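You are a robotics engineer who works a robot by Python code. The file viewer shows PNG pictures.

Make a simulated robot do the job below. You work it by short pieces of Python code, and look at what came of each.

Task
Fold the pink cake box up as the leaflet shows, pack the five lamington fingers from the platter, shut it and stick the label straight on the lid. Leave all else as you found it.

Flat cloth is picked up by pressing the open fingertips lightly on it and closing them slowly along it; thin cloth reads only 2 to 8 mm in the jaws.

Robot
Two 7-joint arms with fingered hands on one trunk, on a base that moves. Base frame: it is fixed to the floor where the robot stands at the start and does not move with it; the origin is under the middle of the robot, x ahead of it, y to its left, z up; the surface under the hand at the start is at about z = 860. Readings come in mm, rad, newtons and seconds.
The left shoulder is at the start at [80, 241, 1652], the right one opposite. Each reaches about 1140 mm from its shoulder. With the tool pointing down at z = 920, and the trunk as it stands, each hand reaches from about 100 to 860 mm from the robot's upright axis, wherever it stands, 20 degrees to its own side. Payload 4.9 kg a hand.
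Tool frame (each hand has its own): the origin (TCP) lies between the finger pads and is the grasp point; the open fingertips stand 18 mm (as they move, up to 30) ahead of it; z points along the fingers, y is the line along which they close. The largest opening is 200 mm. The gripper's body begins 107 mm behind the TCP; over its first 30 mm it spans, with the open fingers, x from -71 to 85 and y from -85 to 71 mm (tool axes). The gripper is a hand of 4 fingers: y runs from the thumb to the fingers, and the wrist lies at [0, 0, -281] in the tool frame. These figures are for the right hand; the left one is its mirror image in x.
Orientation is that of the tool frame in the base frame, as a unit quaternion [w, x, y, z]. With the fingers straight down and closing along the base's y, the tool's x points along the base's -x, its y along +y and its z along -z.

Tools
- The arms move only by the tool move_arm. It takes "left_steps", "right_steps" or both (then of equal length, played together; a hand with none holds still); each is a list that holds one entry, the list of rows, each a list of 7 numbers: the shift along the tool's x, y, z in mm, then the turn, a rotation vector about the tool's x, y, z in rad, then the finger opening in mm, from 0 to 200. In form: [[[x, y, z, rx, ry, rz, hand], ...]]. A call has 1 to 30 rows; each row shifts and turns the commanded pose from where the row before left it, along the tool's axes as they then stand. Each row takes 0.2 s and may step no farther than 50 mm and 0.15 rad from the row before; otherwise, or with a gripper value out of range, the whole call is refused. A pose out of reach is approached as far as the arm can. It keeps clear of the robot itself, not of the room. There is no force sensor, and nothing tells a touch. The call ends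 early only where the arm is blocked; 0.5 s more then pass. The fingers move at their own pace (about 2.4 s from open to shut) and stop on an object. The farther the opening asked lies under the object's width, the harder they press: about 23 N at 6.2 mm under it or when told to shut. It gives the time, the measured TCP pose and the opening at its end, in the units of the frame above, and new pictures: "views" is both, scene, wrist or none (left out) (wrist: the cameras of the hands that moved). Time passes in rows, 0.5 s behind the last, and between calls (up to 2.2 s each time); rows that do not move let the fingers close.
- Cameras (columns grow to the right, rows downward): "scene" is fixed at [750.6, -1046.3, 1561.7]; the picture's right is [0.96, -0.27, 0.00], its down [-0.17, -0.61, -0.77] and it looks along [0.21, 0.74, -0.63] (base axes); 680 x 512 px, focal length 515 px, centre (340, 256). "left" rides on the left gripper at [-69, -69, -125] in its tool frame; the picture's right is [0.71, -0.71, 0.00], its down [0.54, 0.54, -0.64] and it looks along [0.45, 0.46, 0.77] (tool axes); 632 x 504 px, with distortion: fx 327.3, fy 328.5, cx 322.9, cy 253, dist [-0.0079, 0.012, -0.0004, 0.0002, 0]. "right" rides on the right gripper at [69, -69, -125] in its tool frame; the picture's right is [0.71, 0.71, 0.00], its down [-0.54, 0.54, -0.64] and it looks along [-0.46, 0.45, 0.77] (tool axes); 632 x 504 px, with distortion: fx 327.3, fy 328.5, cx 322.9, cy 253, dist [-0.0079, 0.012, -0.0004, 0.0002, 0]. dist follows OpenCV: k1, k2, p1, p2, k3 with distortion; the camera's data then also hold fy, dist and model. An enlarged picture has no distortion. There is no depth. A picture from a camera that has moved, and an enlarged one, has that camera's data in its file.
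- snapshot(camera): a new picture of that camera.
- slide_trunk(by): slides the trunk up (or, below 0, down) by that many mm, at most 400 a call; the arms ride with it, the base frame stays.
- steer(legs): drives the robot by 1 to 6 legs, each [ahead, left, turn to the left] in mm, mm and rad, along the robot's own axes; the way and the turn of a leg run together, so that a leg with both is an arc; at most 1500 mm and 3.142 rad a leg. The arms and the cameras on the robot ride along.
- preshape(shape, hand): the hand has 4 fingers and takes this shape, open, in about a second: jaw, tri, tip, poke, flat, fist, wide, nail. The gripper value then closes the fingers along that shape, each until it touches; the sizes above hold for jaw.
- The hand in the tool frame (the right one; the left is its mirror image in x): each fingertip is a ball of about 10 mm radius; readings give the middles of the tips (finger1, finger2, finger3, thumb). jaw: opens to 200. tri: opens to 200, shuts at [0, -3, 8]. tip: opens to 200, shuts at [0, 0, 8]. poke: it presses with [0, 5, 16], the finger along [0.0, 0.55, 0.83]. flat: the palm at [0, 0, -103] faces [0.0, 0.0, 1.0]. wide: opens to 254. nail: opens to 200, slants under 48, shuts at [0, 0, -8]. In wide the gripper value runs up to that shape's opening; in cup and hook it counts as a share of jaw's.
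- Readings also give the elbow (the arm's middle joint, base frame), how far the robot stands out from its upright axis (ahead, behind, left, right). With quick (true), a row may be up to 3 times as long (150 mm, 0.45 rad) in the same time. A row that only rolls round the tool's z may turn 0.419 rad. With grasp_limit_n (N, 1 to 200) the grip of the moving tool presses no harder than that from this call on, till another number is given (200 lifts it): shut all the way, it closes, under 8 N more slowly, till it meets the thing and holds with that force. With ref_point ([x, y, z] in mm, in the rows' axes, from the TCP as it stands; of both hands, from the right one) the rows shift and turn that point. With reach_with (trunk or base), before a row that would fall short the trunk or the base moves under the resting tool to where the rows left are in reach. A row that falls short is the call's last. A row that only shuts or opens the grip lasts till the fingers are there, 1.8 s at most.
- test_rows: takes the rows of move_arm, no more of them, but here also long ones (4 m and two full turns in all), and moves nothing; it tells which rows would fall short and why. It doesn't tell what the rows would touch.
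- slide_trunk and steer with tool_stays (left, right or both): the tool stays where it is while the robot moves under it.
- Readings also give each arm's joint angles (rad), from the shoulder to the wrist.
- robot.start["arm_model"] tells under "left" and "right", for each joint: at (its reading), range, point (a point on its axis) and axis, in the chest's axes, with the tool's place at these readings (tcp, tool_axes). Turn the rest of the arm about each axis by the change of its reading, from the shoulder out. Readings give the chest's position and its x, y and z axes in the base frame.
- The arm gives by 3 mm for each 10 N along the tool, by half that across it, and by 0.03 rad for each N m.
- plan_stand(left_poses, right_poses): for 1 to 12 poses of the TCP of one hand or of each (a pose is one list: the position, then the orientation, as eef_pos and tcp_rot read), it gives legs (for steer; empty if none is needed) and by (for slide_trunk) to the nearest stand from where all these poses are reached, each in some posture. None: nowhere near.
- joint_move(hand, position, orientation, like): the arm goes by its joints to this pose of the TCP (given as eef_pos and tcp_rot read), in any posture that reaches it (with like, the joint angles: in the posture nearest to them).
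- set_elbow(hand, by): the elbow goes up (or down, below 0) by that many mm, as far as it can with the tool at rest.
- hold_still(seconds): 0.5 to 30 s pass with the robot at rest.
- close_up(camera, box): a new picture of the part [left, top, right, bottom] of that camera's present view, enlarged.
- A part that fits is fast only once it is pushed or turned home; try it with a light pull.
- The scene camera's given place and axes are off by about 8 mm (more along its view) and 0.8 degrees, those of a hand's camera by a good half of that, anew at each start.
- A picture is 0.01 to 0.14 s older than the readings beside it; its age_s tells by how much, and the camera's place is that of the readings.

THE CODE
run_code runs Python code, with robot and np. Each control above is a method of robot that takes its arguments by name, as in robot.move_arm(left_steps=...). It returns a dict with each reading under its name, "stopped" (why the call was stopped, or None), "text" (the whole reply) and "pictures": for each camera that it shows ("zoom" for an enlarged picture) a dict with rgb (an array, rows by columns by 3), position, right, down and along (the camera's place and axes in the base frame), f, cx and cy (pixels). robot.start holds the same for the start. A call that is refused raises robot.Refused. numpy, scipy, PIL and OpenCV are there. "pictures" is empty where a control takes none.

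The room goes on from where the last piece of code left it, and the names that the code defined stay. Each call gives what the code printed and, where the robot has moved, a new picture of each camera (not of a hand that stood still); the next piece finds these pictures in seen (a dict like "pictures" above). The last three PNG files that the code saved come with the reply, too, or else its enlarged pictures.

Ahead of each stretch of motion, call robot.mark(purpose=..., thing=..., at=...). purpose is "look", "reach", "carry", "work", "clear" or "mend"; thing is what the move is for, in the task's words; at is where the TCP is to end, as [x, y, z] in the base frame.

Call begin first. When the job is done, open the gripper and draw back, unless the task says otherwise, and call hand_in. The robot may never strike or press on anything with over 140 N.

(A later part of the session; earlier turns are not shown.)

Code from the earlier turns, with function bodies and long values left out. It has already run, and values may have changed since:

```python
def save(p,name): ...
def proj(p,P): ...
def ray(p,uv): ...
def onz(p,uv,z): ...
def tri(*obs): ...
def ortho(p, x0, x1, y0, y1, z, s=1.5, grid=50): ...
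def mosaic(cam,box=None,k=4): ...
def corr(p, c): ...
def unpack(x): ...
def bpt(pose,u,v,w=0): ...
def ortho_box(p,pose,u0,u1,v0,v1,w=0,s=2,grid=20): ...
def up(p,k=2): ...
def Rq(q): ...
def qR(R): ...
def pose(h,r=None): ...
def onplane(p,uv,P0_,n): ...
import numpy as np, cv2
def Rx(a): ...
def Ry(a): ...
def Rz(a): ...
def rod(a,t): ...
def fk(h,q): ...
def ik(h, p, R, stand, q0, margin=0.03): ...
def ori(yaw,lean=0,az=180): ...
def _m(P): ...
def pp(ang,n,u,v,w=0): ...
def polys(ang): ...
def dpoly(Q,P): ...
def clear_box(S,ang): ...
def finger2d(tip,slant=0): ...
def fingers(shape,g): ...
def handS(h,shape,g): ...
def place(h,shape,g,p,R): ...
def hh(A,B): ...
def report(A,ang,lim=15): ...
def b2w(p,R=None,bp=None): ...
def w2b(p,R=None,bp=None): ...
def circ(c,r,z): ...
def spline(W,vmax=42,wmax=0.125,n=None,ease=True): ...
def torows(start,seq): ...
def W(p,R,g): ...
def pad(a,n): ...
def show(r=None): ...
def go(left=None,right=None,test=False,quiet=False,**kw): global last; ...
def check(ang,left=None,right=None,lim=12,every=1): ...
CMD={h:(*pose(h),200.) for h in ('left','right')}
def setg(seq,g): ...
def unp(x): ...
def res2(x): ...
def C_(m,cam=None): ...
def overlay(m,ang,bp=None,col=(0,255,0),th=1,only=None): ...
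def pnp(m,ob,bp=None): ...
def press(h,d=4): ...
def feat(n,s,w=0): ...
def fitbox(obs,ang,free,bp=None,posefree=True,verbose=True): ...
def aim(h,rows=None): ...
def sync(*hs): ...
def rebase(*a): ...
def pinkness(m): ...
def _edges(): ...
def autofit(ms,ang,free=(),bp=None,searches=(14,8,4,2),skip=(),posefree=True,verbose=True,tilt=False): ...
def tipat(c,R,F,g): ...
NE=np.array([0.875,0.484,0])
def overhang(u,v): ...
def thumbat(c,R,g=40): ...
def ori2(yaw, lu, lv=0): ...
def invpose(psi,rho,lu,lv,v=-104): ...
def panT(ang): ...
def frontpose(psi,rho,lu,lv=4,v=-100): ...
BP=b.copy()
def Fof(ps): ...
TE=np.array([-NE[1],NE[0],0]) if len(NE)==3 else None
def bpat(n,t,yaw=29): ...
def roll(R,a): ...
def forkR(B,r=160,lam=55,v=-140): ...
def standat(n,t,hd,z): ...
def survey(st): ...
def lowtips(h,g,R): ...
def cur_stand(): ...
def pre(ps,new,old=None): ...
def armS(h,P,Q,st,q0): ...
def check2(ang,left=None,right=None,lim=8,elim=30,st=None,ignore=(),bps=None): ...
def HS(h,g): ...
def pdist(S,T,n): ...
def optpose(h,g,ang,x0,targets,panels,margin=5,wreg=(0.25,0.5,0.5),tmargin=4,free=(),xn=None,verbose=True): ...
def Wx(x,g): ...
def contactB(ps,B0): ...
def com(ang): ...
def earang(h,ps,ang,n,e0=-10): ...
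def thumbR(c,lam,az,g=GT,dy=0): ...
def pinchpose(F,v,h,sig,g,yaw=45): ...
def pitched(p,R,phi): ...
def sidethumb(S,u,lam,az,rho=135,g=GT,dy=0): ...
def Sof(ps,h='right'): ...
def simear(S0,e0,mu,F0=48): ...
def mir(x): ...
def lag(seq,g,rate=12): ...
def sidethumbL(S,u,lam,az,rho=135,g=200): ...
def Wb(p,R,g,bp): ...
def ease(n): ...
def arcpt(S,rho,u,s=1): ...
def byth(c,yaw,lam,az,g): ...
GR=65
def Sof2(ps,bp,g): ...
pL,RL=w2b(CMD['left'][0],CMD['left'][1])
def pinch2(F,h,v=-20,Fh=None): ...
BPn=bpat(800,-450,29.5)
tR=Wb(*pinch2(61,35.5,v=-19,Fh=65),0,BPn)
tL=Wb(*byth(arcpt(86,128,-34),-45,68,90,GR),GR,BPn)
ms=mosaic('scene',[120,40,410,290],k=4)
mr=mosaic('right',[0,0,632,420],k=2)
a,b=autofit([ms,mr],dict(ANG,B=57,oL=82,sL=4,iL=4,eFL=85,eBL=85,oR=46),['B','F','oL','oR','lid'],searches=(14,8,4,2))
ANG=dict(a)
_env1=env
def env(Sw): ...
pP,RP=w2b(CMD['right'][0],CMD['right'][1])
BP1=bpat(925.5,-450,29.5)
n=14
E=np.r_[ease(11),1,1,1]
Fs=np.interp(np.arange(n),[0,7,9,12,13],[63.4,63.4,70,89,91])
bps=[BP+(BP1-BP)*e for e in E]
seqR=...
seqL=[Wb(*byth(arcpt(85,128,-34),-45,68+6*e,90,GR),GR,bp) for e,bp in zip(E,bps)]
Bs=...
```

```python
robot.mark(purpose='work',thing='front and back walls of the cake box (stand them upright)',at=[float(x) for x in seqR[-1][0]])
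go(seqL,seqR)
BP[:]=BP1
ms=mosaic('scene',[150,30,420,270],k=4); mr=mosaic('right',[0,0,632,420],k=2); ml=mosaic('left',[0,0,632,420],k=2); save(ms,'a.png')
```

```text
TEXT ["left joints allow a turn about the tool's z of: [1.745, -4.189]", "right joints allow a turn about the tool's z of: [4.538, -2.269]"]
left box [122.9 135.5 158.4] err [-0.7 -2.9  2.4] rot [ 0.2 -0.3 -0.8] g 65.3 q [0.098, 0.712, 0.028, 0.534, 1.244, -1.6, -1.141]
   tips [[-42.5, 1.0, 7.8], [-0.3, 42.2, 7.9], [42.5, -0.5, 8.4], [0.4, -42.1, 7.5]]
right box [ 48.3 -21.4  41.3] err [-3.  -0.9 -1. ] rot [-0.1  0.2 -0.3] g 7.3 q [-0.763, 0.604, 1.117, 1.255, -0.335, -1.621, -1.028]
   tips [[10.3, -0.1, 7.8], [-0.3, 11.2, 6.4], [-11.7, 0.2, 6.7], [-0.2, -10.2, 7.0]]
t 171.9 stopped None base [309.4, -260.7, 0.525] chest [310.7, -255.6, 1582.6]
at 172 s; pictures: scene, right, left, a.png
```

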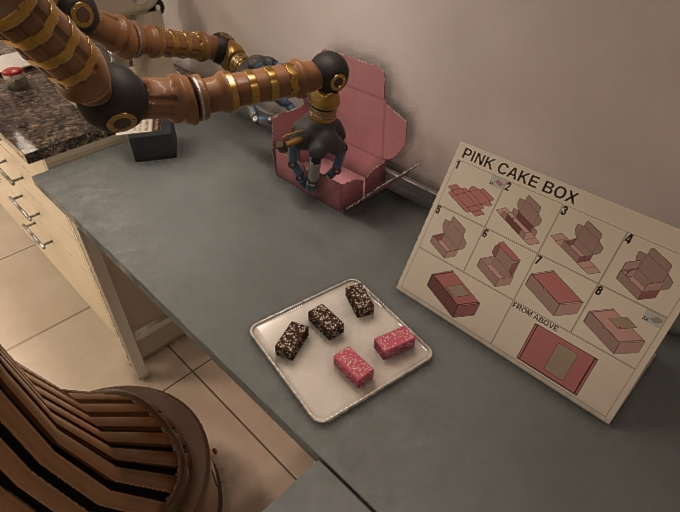

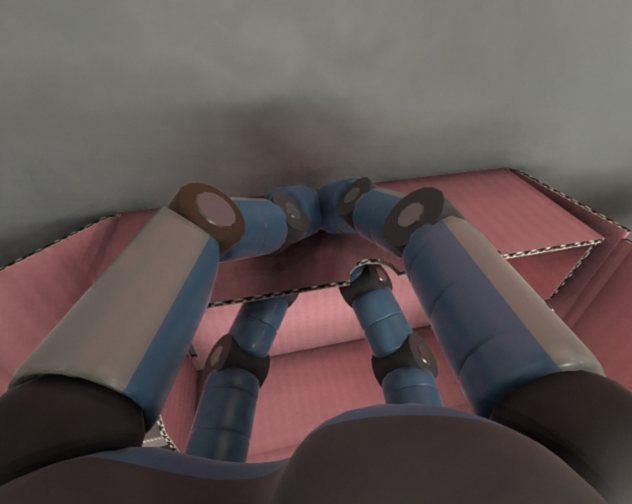

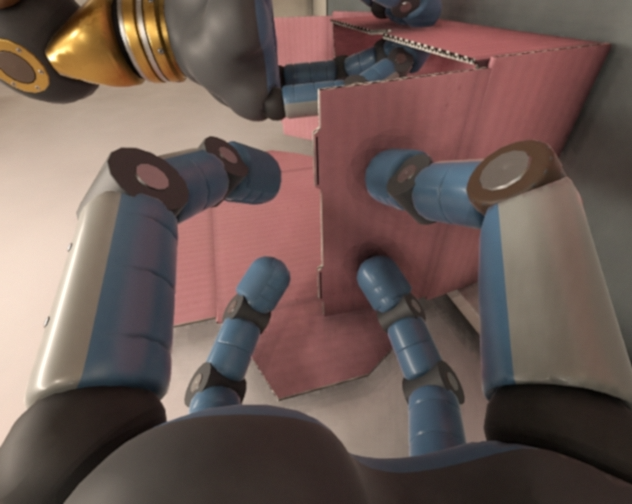

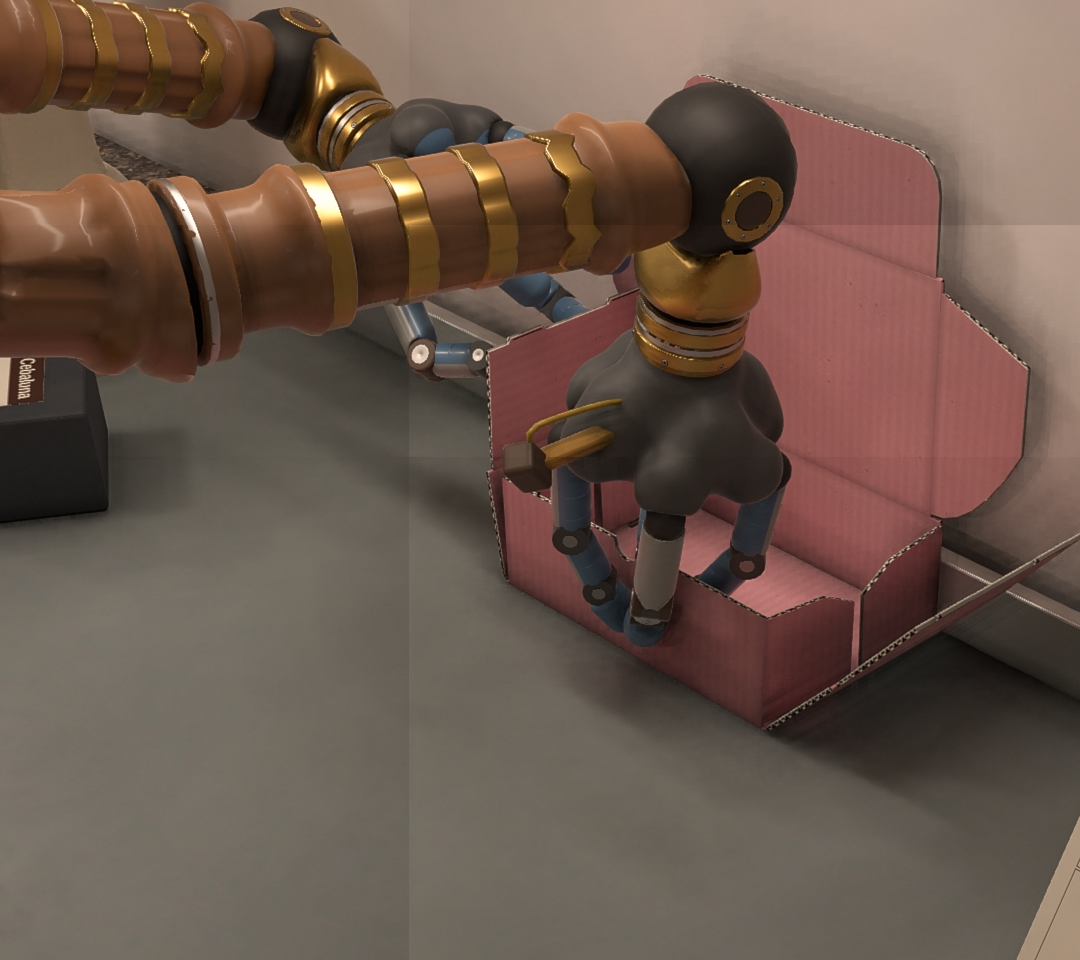

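```python
ms=mosaic('scene',[250,40,440,230],k=6)
a,b=autofit([ms,mr,ml],dict(ANG,B=88,F=90,lid=0,oL=83,sL=3,iL=3,eFL=89,eBL=89,eFR=87,eBR=87,oR=46),['B','F','oL','oR','lid'],searches=(8,4,2))
overlay(ms,a,b).save('a.png'); overlay(ml,a,b).save('b.png'); print(np.r_[b[:2],0]@NE,np.r_[b[:2],0]@TE)
```

```text
shift [-3.1 -2.9 -0.2] pose [1024.5   51.3] 29.31 {'B': (90.0, 0.7), 'F': (92.0, 0.2), 'oL': (84.6, 0.2), 'oR': (47.1, 0.4), 'lid': (1.5, 0.9)} n [137, 47, 97] rms 0.38 camerr [[ 0.  -0.  -0. ]
 [-0.5  0.  -0.8]
 [ 0.1 -0.7 -1. ]]
921.2635216188314 -450.9921538523952
at 172 s; pictures: a.png, b.png
```

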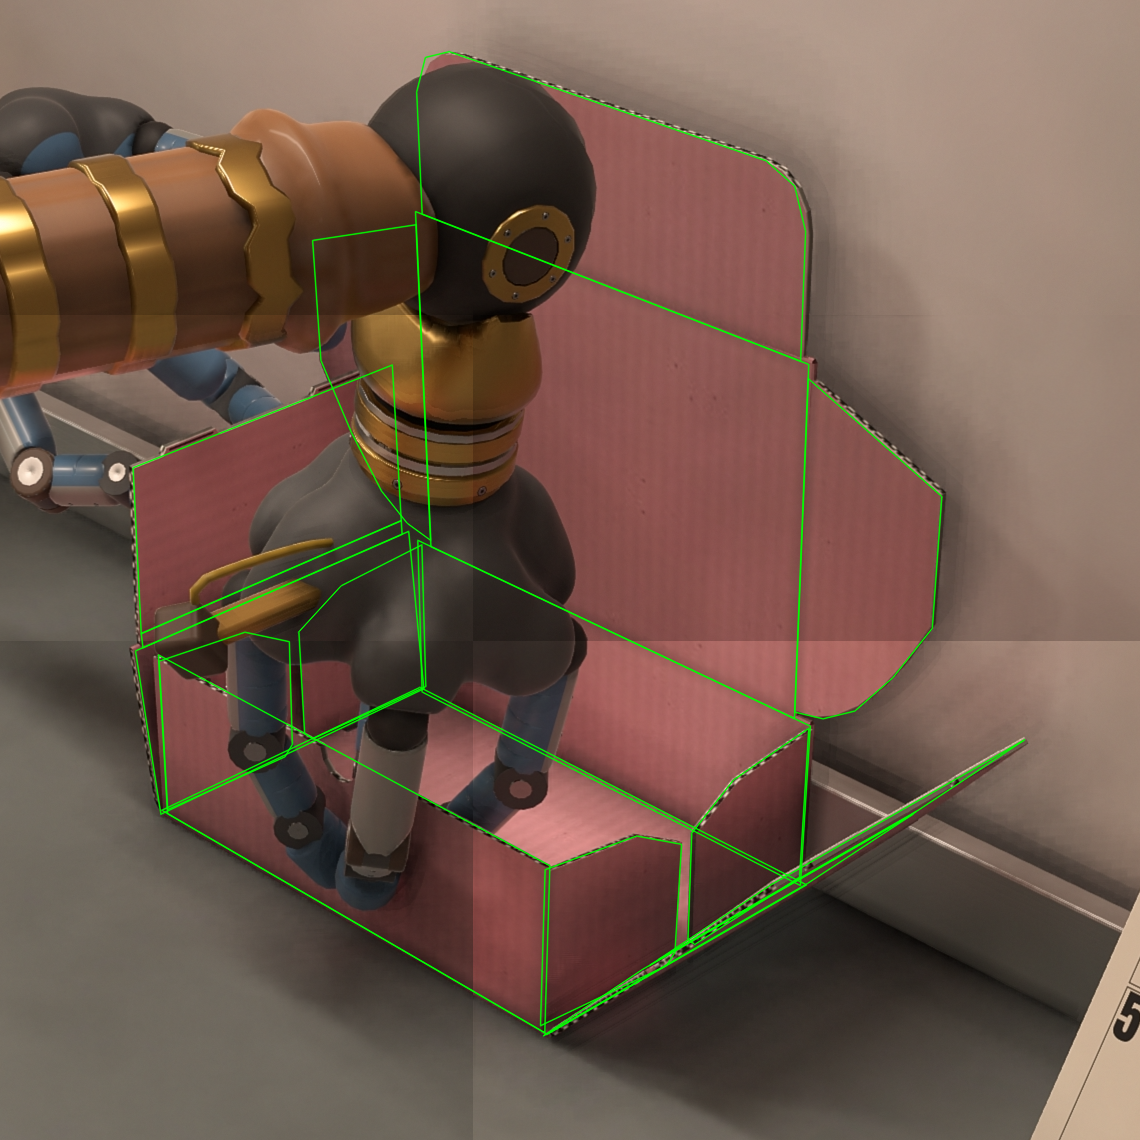

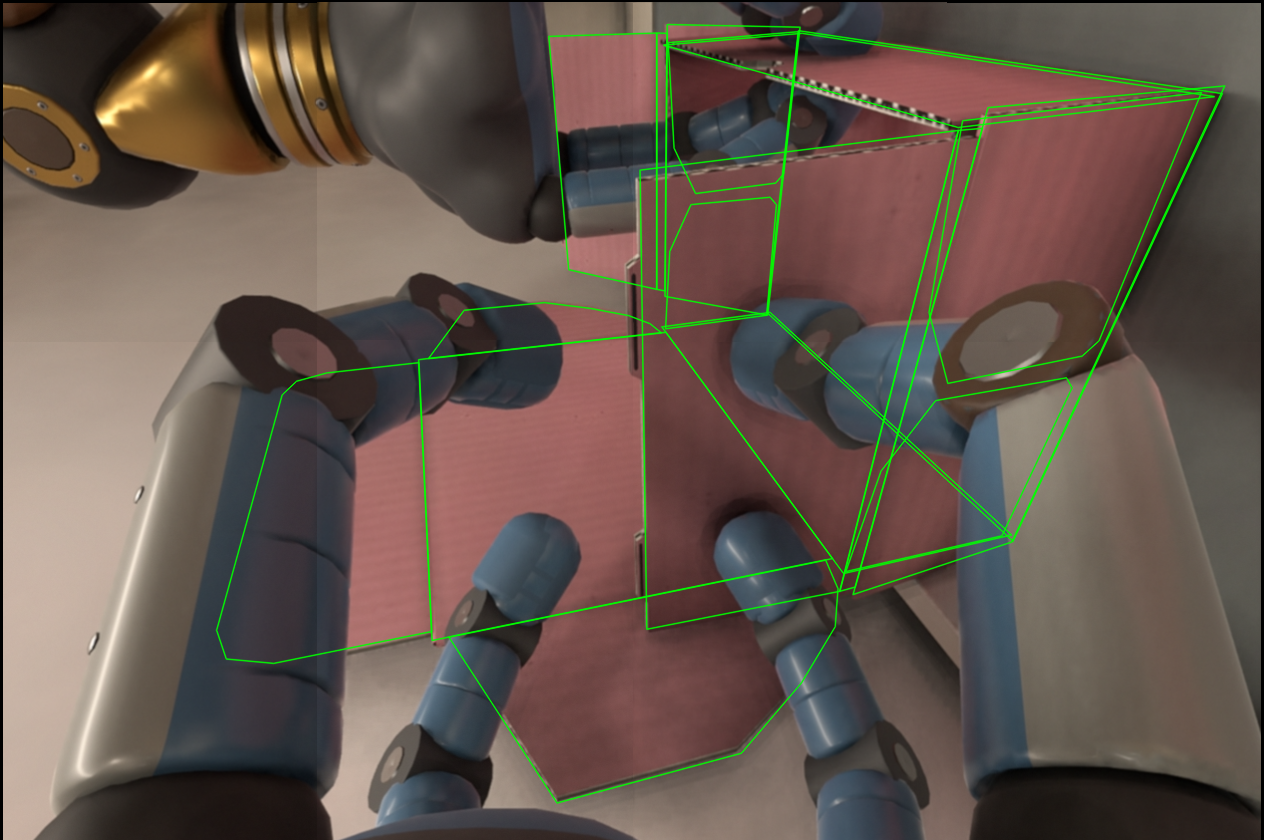

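```python
BP[:]=b; ANG=dict(a,lid=0.5)
def bylow(v,w,lam,g=GR,u=-3,s=1,az=90):
    R=ori(-45*s+s*(az-90),lam,az*s); r=10+g/2; sx=1 if s==-1 else -1
    F=np.array([-sx*r/2,-r/2,8.])      # middle of thumb and finger3
    return W(np.array([u,s*v,w])-R@F,R,g)
S,N=place('left','jaw',GR,*w2b(*bylow(130,58,70)[:2])); print({n:np.round(S[i,:3]).tolist() for i,n in enumerate(N) if n.startswith('tip')})
S,N=place('left','jaw',GR,*w2b(*CMD['left'][:2])); print({n:np.round(S[i,:3]).tolist() for i,n in enumerate(N) if n.startswith('tip')})
def topang(ps,s=1,h='left'):
    S,N=place(h,'jaw',ps[2],*w2b(ps[0],ps[1])); idx=[i for i,n in enumerate(N) if n.startswith(('tip1','tip2','f1_2','f2_2'))]; k='L' if s==1 else 'R'
    for th in np.arange(180,-1,-1.):
        if pdist(S[idx],panT({'o'+k:90,'s'+k:th/2,'i'+k:th/2}),'i'+k).min()<0: return th+1
    return 0
roll1=spline([CMD['left'],bylow(131,116,79),bylow(123,100,80),bylow(127,78,78),bylow(129.5,58,70),bylow(129.5,58,45),bylow(129,60,20),bylow(128.5,55,1),bylow(128.5,38,0)],vmax=16,wmax=0.11)
ths=[topang(s) for s in roll1]; print(ths)
pP,RP=w2b(CMD['right'][0],CMD['right'][1]); print(pP,w2b(pose('right')[0]),pinch2(89,35.5,v=-19,Fh=90)[0])
tR=W(pP+[-4.5,0,-5],pinch2(89,35.5,v=-19,Fh=90)[1],0)
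check2([dict(ANG,F=89,oL=90,sL=t/2,iL=t/2) for t in ths],roll1,[(tR[0],tR[1],14)],lim=7,elim=22,ignore=('r:F','l:oL'))
go(roll1,[tR],test=True);
```

```text
{'tip1': [-33.0, 109.0, 114.0], 'tip2': [27.0, 109.0, 114.0], 'tip3': [27.0, 130.0, 58.0], 'tip4': [-33.0, 130.0, 58.0]}
{'tip1': [-30.0, 125.0, 183.0], 'tip2': [30.0, 125.0, 183.0], 'tip3': [30.0, 142.0, 125.0], 'tip4': [-30.0, 141.0, 125.0]}
[0, 0, np.float64(12.0), np.float64(14.0), np.float64(21.0), np.float64(34.0), np.float64(44.0), np.float64(53.0), np.float64(63.0), np.float64(71.0), np.float64(79.0), np.float64(86.0), np.float64(93.0), np.float64(100.0), np.float64(107.0), np.float64(114.0), np.float64(121.0), np.float64(130.0), np.float64(139.0), np.float64(144.0)]
[-71.3 -19.9  42.3] [-74.4 -19.2  41.3] [-76.9 -20.7  42.3]
0 L iL:6.7/tip4
1 L iL:-1.5/tip3 ik:10
2 L sL:6.1/tip4 iL:-2.0/tip4 ik:17
3 L eBL:6.5/tip3 eFL:5.7/tip4 sL:-1.8/tip3 iL:-1.8/tip3 ik:21
4 L eBL:1.4/tip3 eFL:1.5/tip4 sL:1.6/tip4 iL:0.5/tip1 ik:19
5 L eBL:2.7/tip3 eFL:2.8/tip4 iL:0.5/tip2 ik:11
6 L eBL:3.3/tip3 eFL:3.4/tip4 iL:0.6/tip1
7 L eBL:3.2/tip3 eFL:3.3/tip4 iL:0.0/tip1
8 L eBL:2.8/tip3 eFL:2.9/tip4 iL:0.5/tip1
9 L eBL:2.5/tip3 eFL:2.6/tip4 iL:0.3/tip2
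10 L eBL:2.5/tip3 eFL:2.6/tip4 sL:6.4/f4_2 iL:0.3/tip2
11 L eBL:2.4/tip3 eFL:2.4/tip4 sL:5.1/f3_2 iL:0.1/tip1
12 L eBL:2.2/tip3 eFL:2.3/tip4 sL:3.9/f3_2 iL:0.2/tip1
13 L eBL:2.0/tip3 eFL:2.1/tip4 sL:2.7/f4_2 iL:0.4/tip1
14 L eBL:2.0/tip3 eFL:2.0/tip4 sL:1.7/f4_2 iL:0.6/tip1
15 L eBL:1.3/f3_2 eFL:1.3/f4_2 sL:0.5/f3_2 iL:0.7/tip1
16 L eBL:0.1/f3_2 eFL:0.1/f4_2 sL:-1.7/f3_2 iL:0.3/tip2
17 L eBL:-0.6/f3_2 eFL:-0.8/f4_2 sL:-3.1/f3_2 iL:0.5/tip1
18 L eBL:-1.5/f3_2 eFL:-2.0/f4_2 sL:-3.8/f3_2 iL:0.6/tip1 | hh (23.9, 'f1_1', 'f2_0')
19 L eBL:-2.4/f3_2 eFL:-2.3/f4_2 sL:0.5/f3_2 iL:0.6/tip1 | hh (23.3, 'f1_1', 'f2_1')
rows 20
left hand would fall short: row 2, 3, 4 (row 2: the arm is stretched; short by 9.0 mm and 0.035 rad; another posture of the arm reaches the last pose; with reach_with the robot looks for a place from which the rows are in reach)
left fingertips at the last pose, as now bent (base frame): [[963.0, 92.0, 901.0], [1015.0, 121.0, 901.0], [986.0, 173.0, 900.0], [934.0, 144.0, 901.0]]
right fingertips at the last pose, as now bent (base frame): [[958.0, 0.0, 893.0], [971.0, 9.0, 896.0], [979.0, -5.0, 891.0], [965.0, -11.0, 891.0]]
at 172 s; pictures: scene
```

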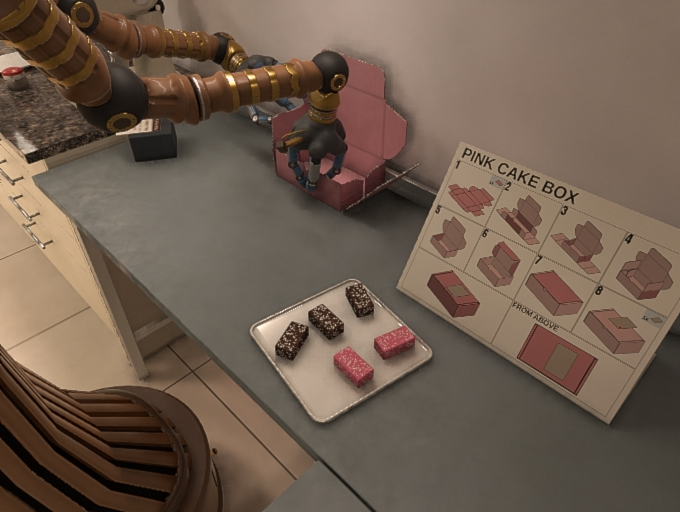

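```python
roll1=spline([CMD['left'],bylow(135,116,78,az=98),bylow(128.5,100,79,az=101),bylow(132.5,78,77,az=101),bylow(134.5,58,69,az=99),bylow(131,58,45,az=93),bylow(130,60,20),bylow(130.5,55,1),bylow(130.5,38,0)],vmax=16,wmax=0.11)
ths=[topang(s) for s in roll1]; print(ths)
check2([dict(ANG,F=89,oL=90,sL=t/2,iL=t/2) for t in ths],roll1,[(tR[0],tR[1],14)],lim=7,elim=22,ignore=('r:F','l:oL','l:eBL','l:eFL'))
for s_ in roll1[:7]:
    S,N=place('left','jaw',GR,*w2b(s_[0],s_[1])); print({n:np.round(S[i,:3]).tolist() for i,n in enumerate(N) if n.startswith('tip')})
go(roll1,[tR],test=True);
```

```text
[0, 0, 0, np.float64(14.0), np.float64(16.0), np.float64(25.0), np.float64(37.0), np.float64(46.0), np.float64(56.0), np.float64(65.0), np.float64(73.0), np.float64(80.0), np.float64(87.0), np.float64(94.0), np.float64(101.0), np.float64(108.0), np.float64(115.0), np.float64(123.0), np.float64(132.0), np.float64(141.0), np.float64(146.0)]
1 L iL:3.7/tip4
2 L iL:-3.7/tip4
3 L sL:2.4/tip4 iL:-1.9/tip4
4 L sL:-1.9/tip4 iL:-1.4/tip4
5 L sL:4.7/tip4 iL:0.1/tip1
6 L iL:0.6/tip1
7 L iL:0.1/tip1
8 L iL:0.2/tip1
9 L iL:0.3/tip1
10 L iL:0.5/tip1
11 L sL:6.2/f4_2 iL:0.1/tip1
12 L sL:5.1/f4_2 iL:0.0/tip1
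13 L sL:4.1/f4_2 iL:0.2/tip1
14 L sL:3.2/f4_2 iL:0.4/tip2
15 L sL:2.6/f3_2 iL:0.6/tip2
16 L sL:1.8/f3_2 iL:0.5/tip1
17 L sL:0.0/f4_2 iL:0.6/tip1
18 L sL:-1.2/f3_2 iL:0.7/tip1
19 L sL:-1.9/f3_2 iL:0.8/tip1
20 L sL:1.8/f4_2 iL:0.9/tip1
rows 21
{'tip1': [-31.0, 123.0, 182.0], 'tip2': [29.0, 126.0, 182.0], 'tip3': [29.0, 141.0, 124.0], 'tip4': [-31.0, 139.0, 124.0]}
{'tip1': [-31.0, 120.0, 177.0], 'tip2': [29.0, 127.0, 177.0], 'tip3': [27.0, 140.0, 118.0], 'tip4': [-32.0, 133.0, 118.0]}
{'tip1': [-31.0, 114.0, 166.0], 'tip2': [28.0, 124.0, 166.0], 'tip3': [26.0, 136.0, 107.0], 'tip4': [-33.0, 125.0, 107.0]}
{'tip1': [-30.0, 112.0, 152.0], 'tip2': [29.0, 123.0, 152.0], 'tip3': [26.0, 135.0, 93.0], 'tip4': [-33.0, 124.0, 93.0]}
{'tip1': [-30.0, 114.0, 138.0], 'tip2': [29.0, 125.0, 138.0], 'tip3': [27.0, 138.0, 79.0], 'tip4': [-32.0, 127.0, 79.0]}
{'tip1': [-30.0, 111.0, 120.0], 'tip2': [30.0, 121.0, 120.0], 'tip3': [27.0, 139.0, 63.0], 'tip4': [-33.0, 129.0, 63.0]}
{'tip1': [-29.0, 107.0, 113.0], 'tip2': [30.0, 116.0, 113.0], 'tip3': [27.0, 139.0, 57.0], 'tip4': [-33.0, 130.0, 57.0]}
every row is in reach
left fingertips at the last pose, as now bent (base frame): [[962.0, 94.0, 901.0], [1014.0, 123.0, 901.0], [985.0, 175.0, 900.0], [933.0, 146.0, 901.0]]
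right fingertips at the last pose, as now bent (base frame): [[958.0, 0.0, 893.0], [971.0, 9.0, 896.0], [979.0, -5.0, 891.0], [965.0, -11.0, 891.0]]
at 172 s; pictures: scene
```

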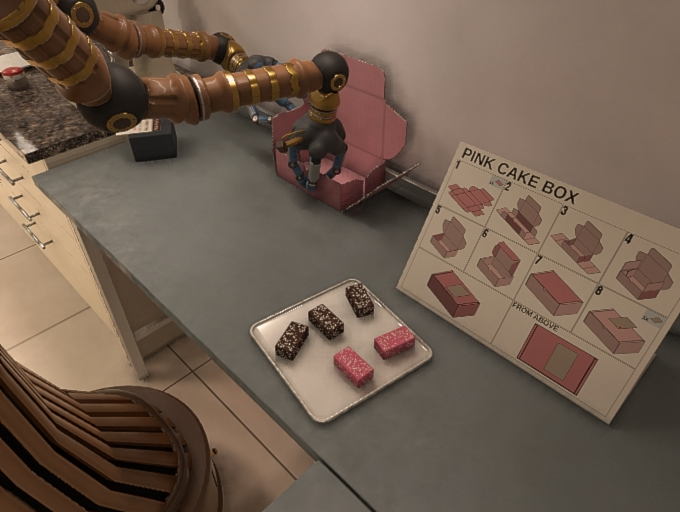

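```python
roll1=spline([CMD['left'],bylow(130,120,78,az=98),bylow(126,102,79,az=101),bylow(132,78,77,az=101),bylow(134.5,58,69,az=99),bylow(131,58,45,az=93),bylow(130,59.5,30)],vmax=16,wmax=0.11)
roll1=[CMD['left']]*2+roll1
seqR=[W(pP+[0,0,-3],RP,0),W(pP+[-1,0,-6],RP,0),W(pP+[-3,0,-6],w2b(tR[0],tR[1])[1],0),W(pP+[-4.5,0,-6],w2b(tR[0],tR[1])[1],0)]
robot.mark(purpose='work',thing='left inner wall of the cake box',at=[float(x) for x in roll1[-1][0]])
go(roll1,seqR)
ms=mosaic('scene',[250,40,440,230],k=6); mr=mosaic('right',[200,60,632,420],k=3); ml=mosaic('left',[100,0,632,420],k=2.5)
save(ms,'a.png'); save(mr,'b.png'); save(ml,'c.png')
```

```text
TEXT ["left joints allow a turn about the tool's z of: [2.443, -3.84]", "right joints allow a turn about the tool's z of: [4.538, -2.269]"]
left box [ -4.3 105.1  86. ] err [ 0.3 -3.2  4.6] rot [-0.3 -0.6 -0.1] g 64.8 q [-0.003, 0.597, -0.232, 0.983, 0.651, -1.47, -0.637]
   tips [[-42.7, -1.4, 8.1], [-0.3, 42.2, 7.9], [42.8, -0.9, 9.1], [0.4, -42.1, 7.5]]
right box [-74.2 -19.1  41.3] err [1.  1.5 5. ] rot [ 0.3 -0.  -0.2] g 8.0 q [-0.78, 0.586, 1.124, 1.279, -0.312, -1.607, -1.03]
   tips [[10.3, -0.1, 7.8], [-1.0, 12.0, 5.8], [-12.2, 0.3, 5.8], [-0.2, -9.9, 5.8]]
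t 175.8 stopped None base [309.4, -260.7, 0.525] chest [310.6, -254.5, 1582.9]
at 176 s; pictures: scene, left, a.png, b.png, c.png
```

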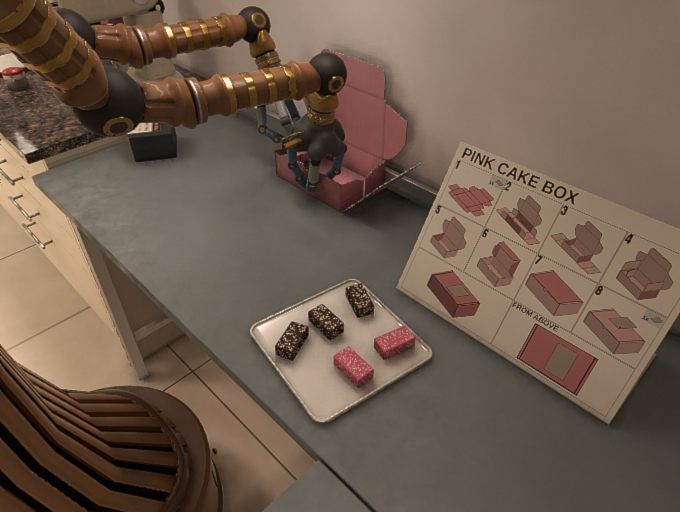

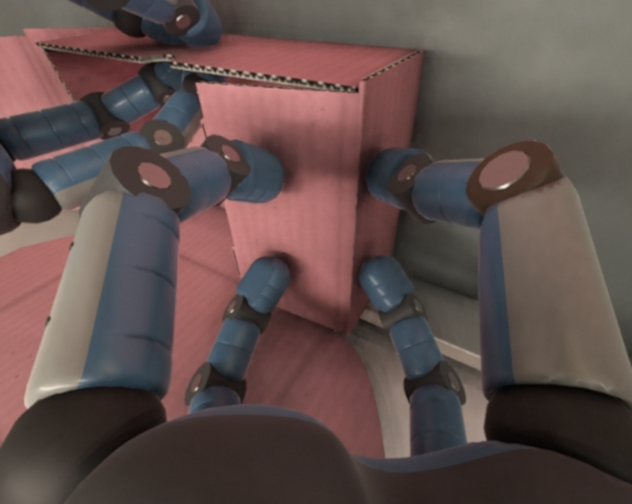

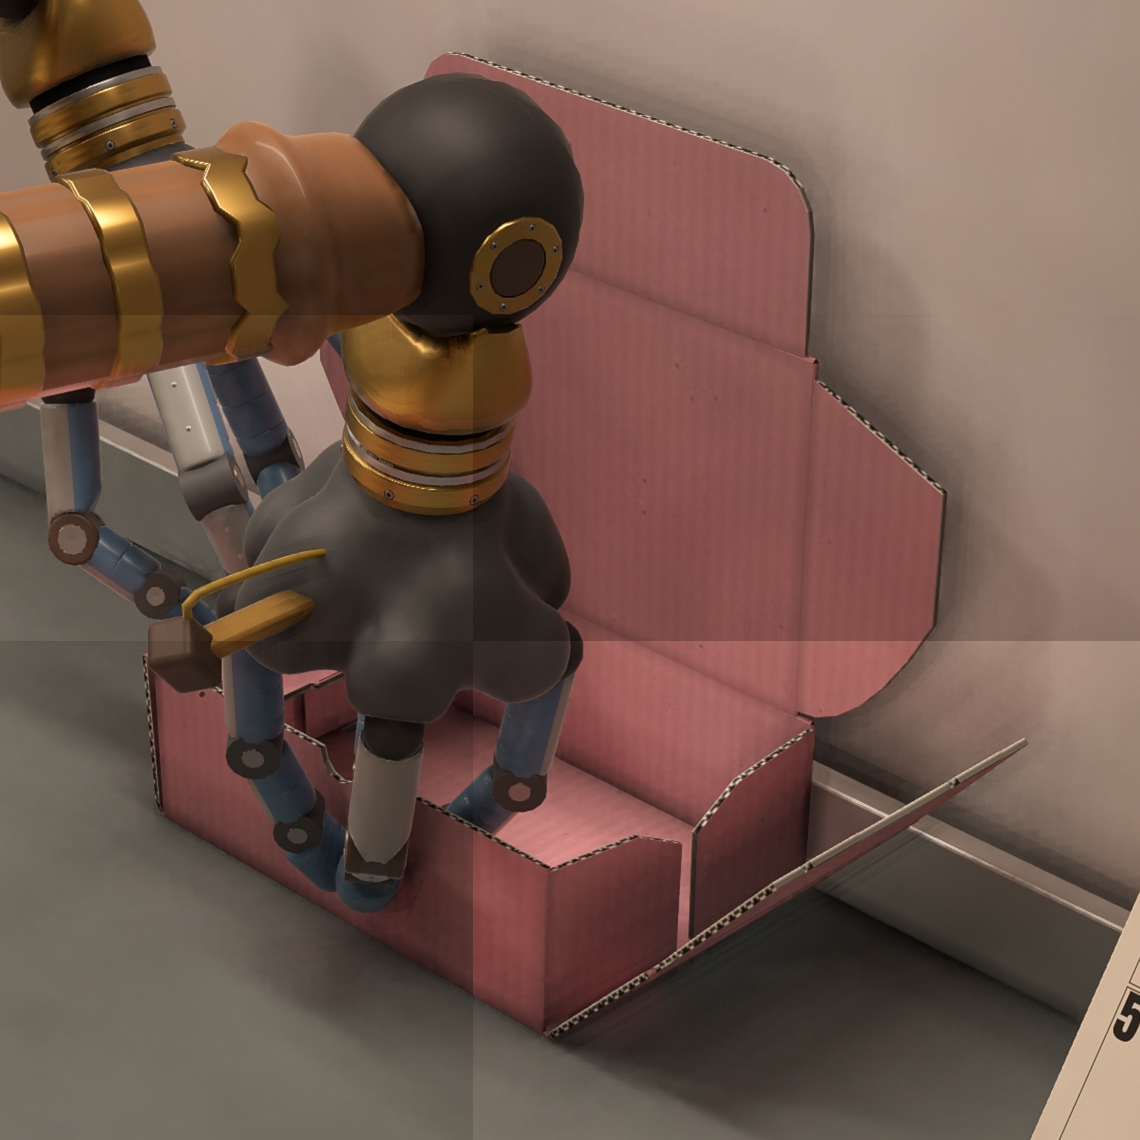

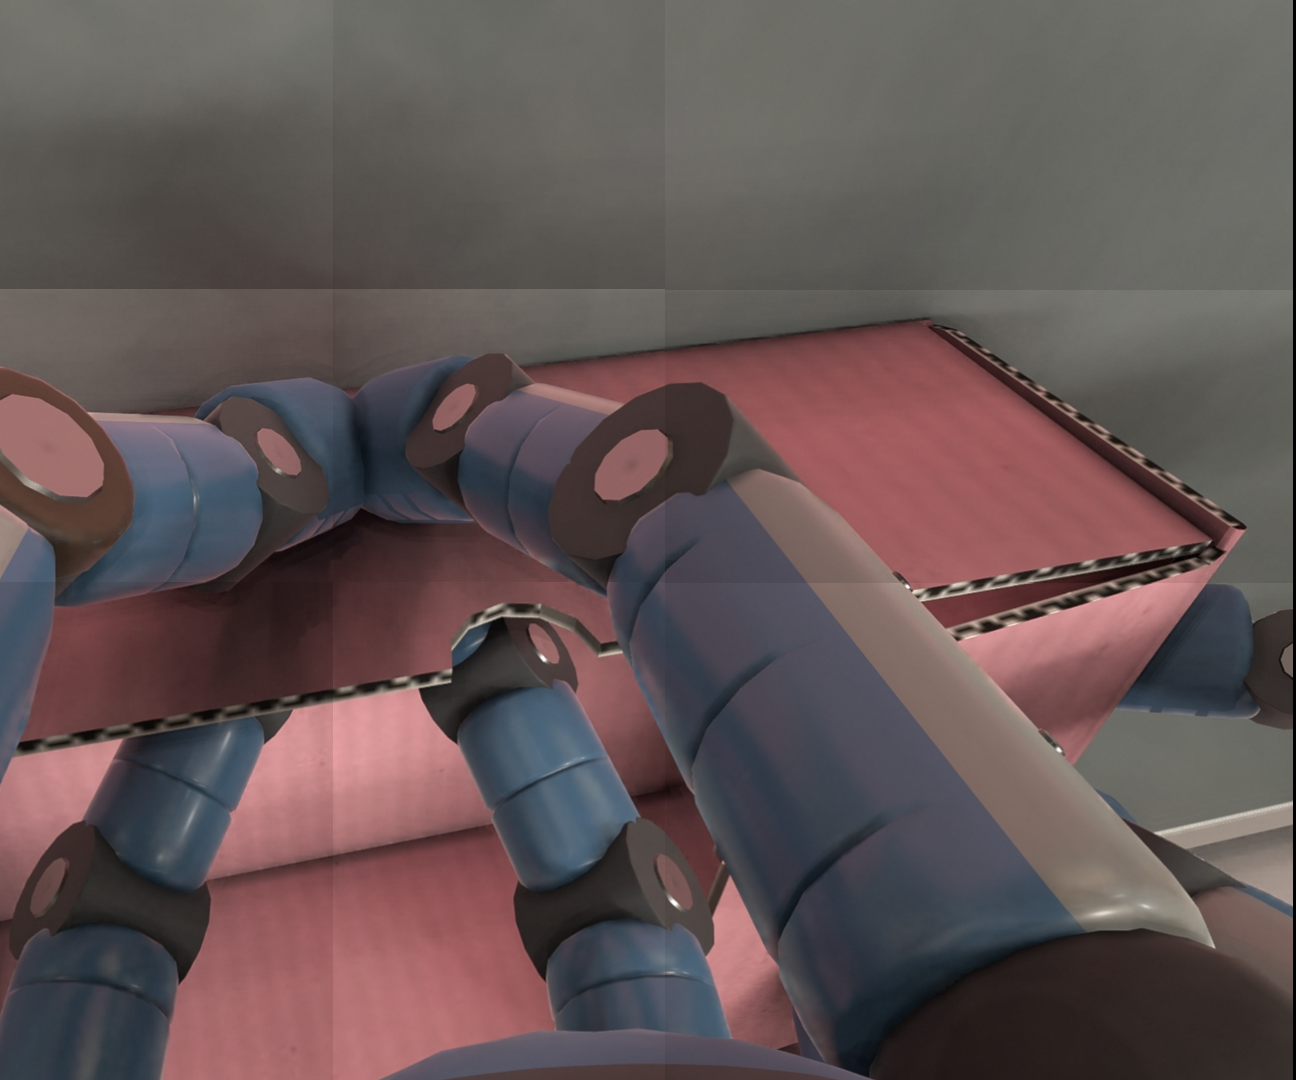

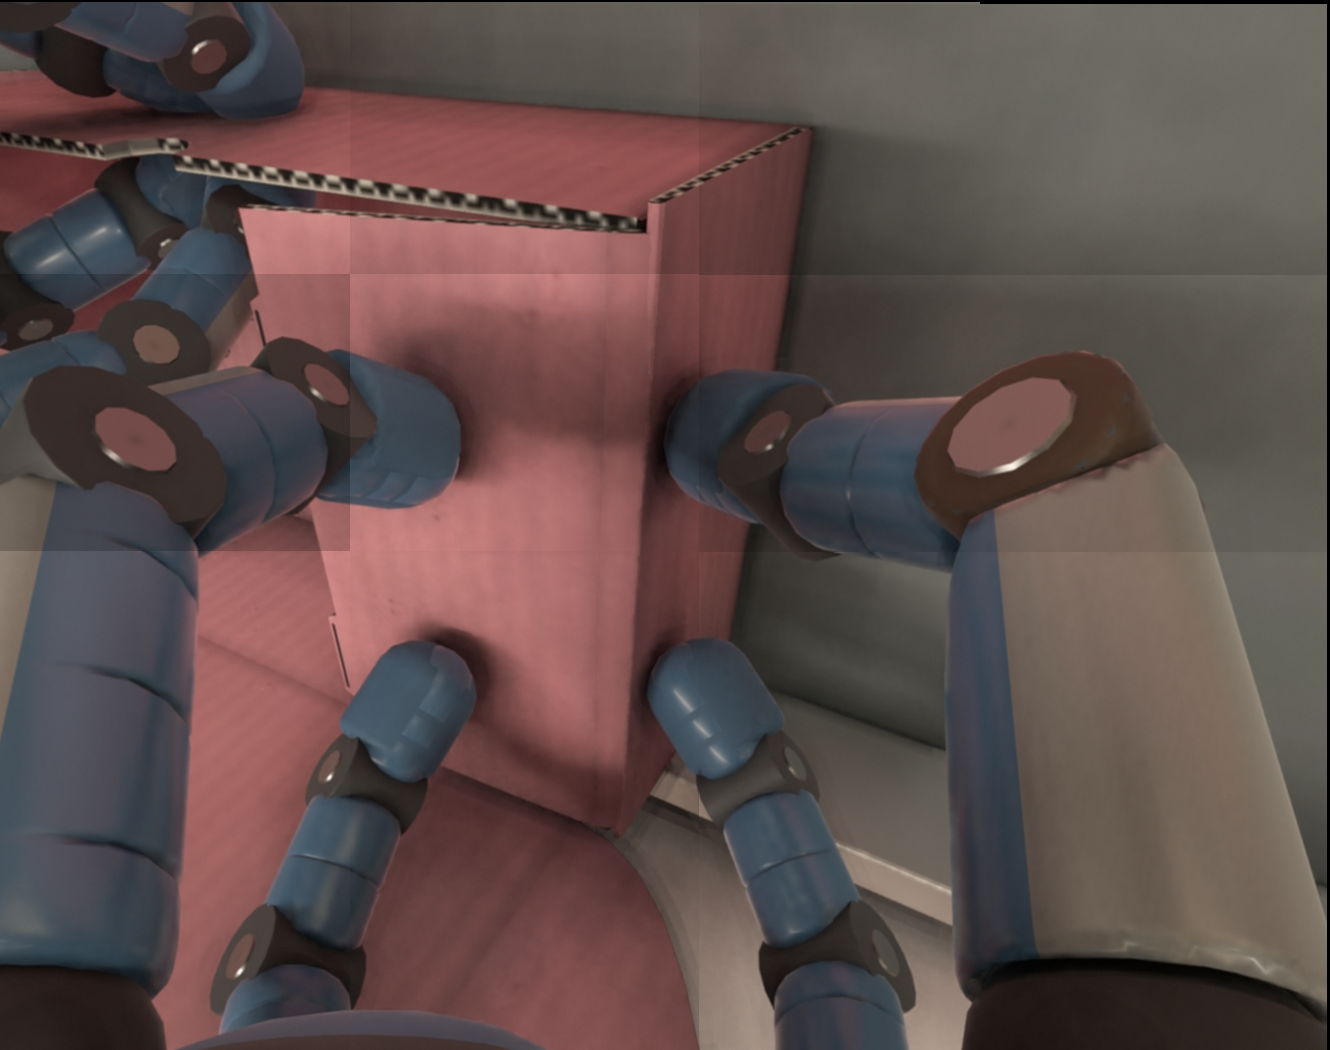

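```python
a,b=autofit([ms,mr,ml],dict(ANG,F=90,oL=89,sL=74,iL=8),['B','F','oL','sL','iL','lid'],searches=(6,4,2))
overlay(ml,a,b).save('a.png'); print(np.r_[b[:2],0]@NE)
z=mosaic('left',[150,50,400,130],k=6); save(z,'b.png')
z=mosaic('left',[220,270,400,360],k=6); save(z,'c.png')
```

```text
shift [ 0.4 -0.5  0.1] pose [1024.9   50.8] 29.39 {'B': (90.0, 0.6), 'F': (91.7, 0.3), 'oL': (90.1, 0.6), 'sL': (73.8, 7.8), 'iL': (10.0, 8.4), 'lid': (1.4, 0.8)} n [120, 39, 48] rms 0.32 camerr [[ 0.  -0.  -0. ]
 [-0.1 -0.8  0. ]
 [-0.  -0.5 -0.3]]
921.3925860423484
at 176 s; pictures: a.png, b.png, c.png
```

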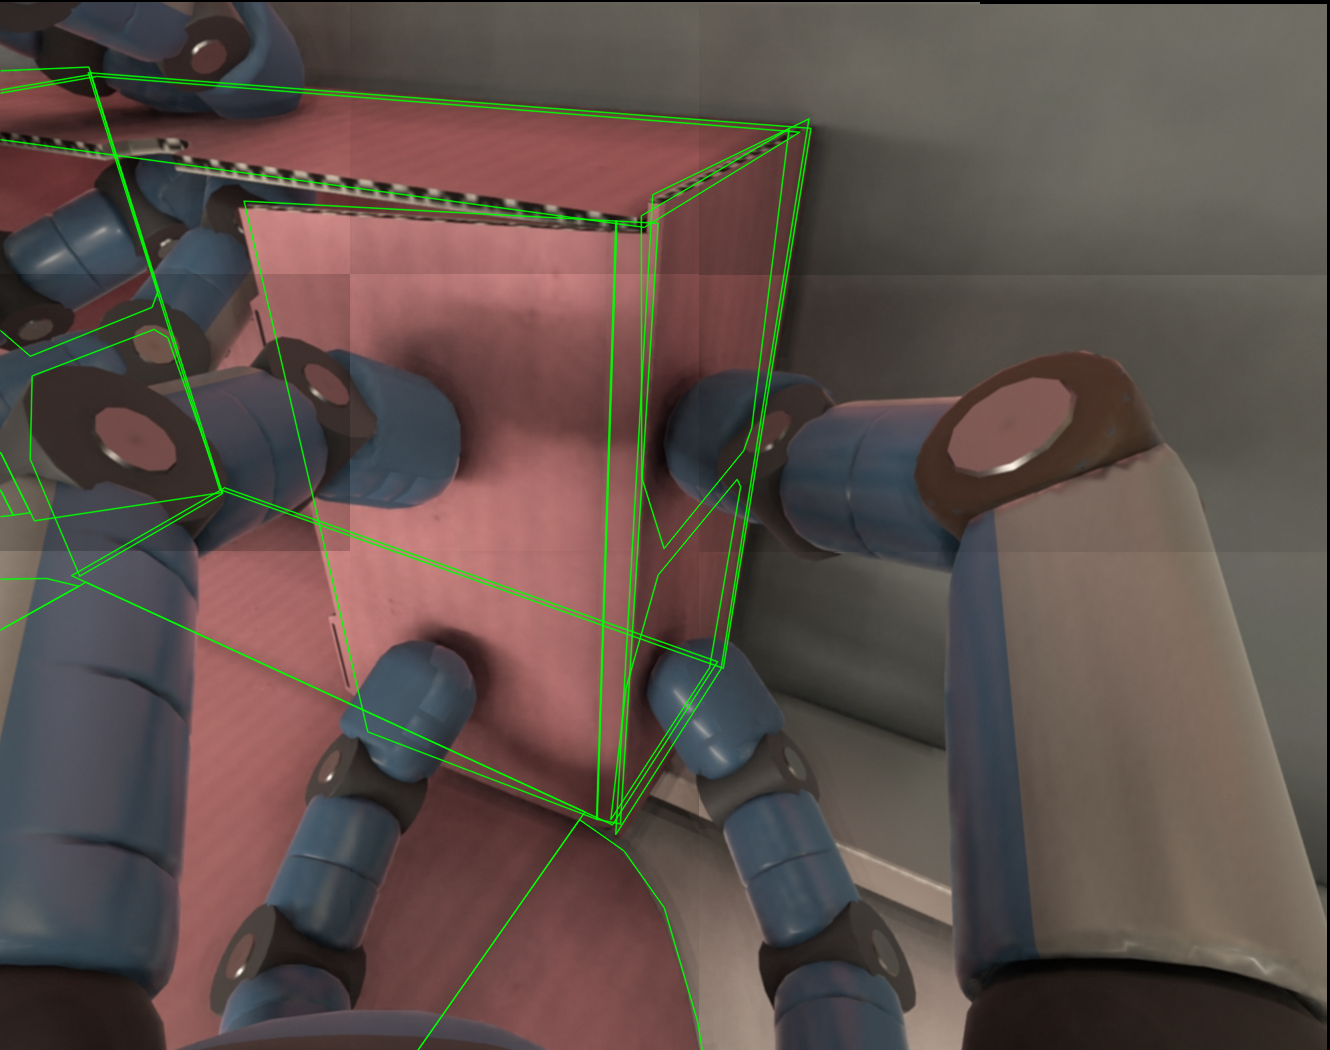

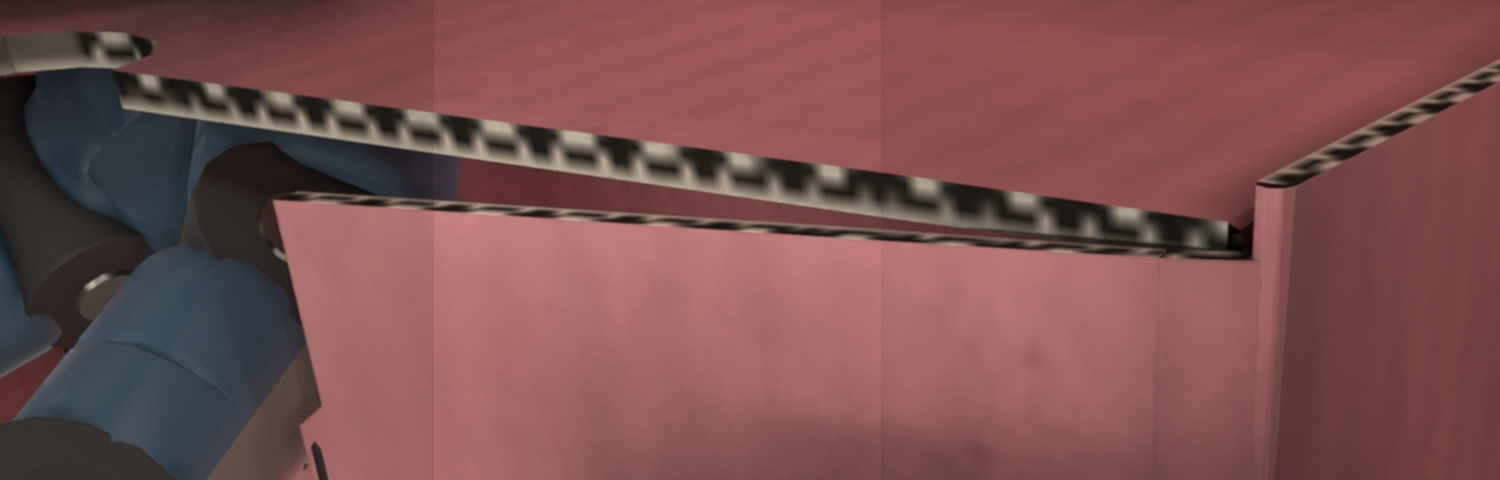

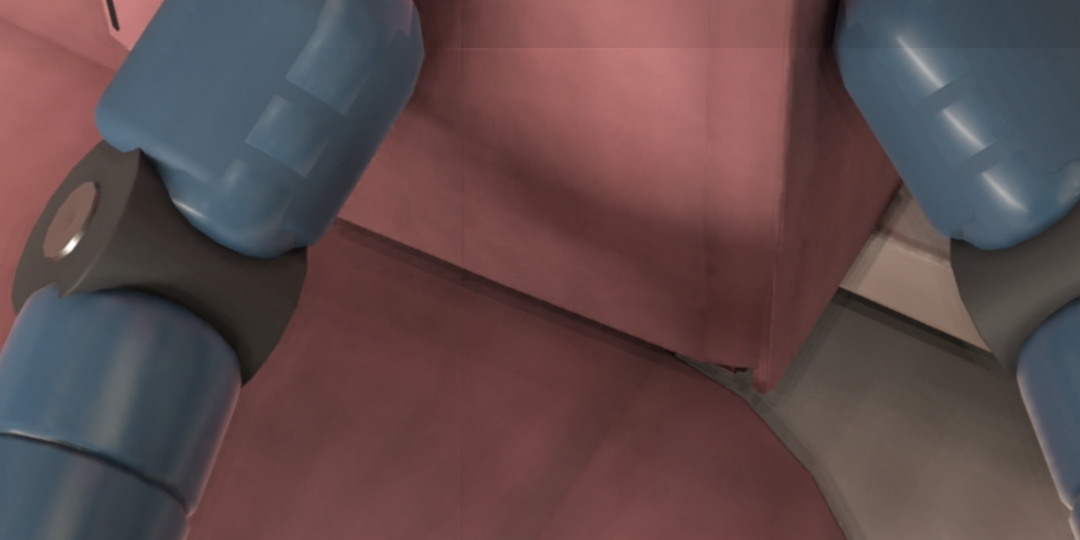

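```python
BP[:]=b
pP,RP=w2b(CMD['right'][0],CMD['right'][1]); R2=Ry(-3)@RP
seqR=[W(pP+[-1.5,0,0],Ry(-1.5)@RP,0),W(pP+[-3,0,0],R2,0)]
roll2=spline([CMD['left'],bylow(131.5,59,18),bylow(132.5,53,1),bylow(133,35,0)],vmax=12,wmax=0.1)
roll2=[CMD['left']]*2+roll2
robot.mark(purpose='work',thing='left inner wall of the cake box',at=[float(x) for x in roll2[-1][0]])
go(roll2,seqR)
ms=mosaic('scene',[250,100,440,230],k=6); mr=mosaic('right',[200,60,632,420],k=3); ml=mosaic('left',[100,0,632,420],k=2.5)
save(ms,'a.png'); save(mr,'b.png'); save(ml,'c.png')
```

```text
TEXT ["left joints allow a turn about the tool's z of: [2.793, -3.491]", "right joints allow a turn about the tool's z of: [4.712, -2.269]"]
left box [ -5.  100.1  44.4] err [-0.4 -3.4  1.4] rot [ 0.  -0.4 -0.6] g 64.9 q [-0.148, 0.716, -0.422, 0.803, 0.272, -1.466, -0.354]
   tips [[-43.4, 0.0, 9.0], [-0.3, 42.2, 7.9], [43.3, -0.3, 7.8], [0.4, -42.1, 7.5]]
right box [-78.9 -18.8  41.7] err [-0.1  0.4  5.4] rot [ 0.1 -0.3 -0. ] g 7.9 q [-0.848, 0.553, 1.166, 1.347, -0.286, -1.578, -1.04]
   tips [[9.0, 0.5, 6.6], [-0.5, 12.8, 6.4], [-13.2, 0.3, 7.3], [0.2, -8.0, 5.5]]
t 179.2 stopped None base [309.4, -260.7, 0.525] chest [311.3, -255.6, 1581.3]
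at 179 s; pictures: scene, left, a.png, b.png, c.png
```

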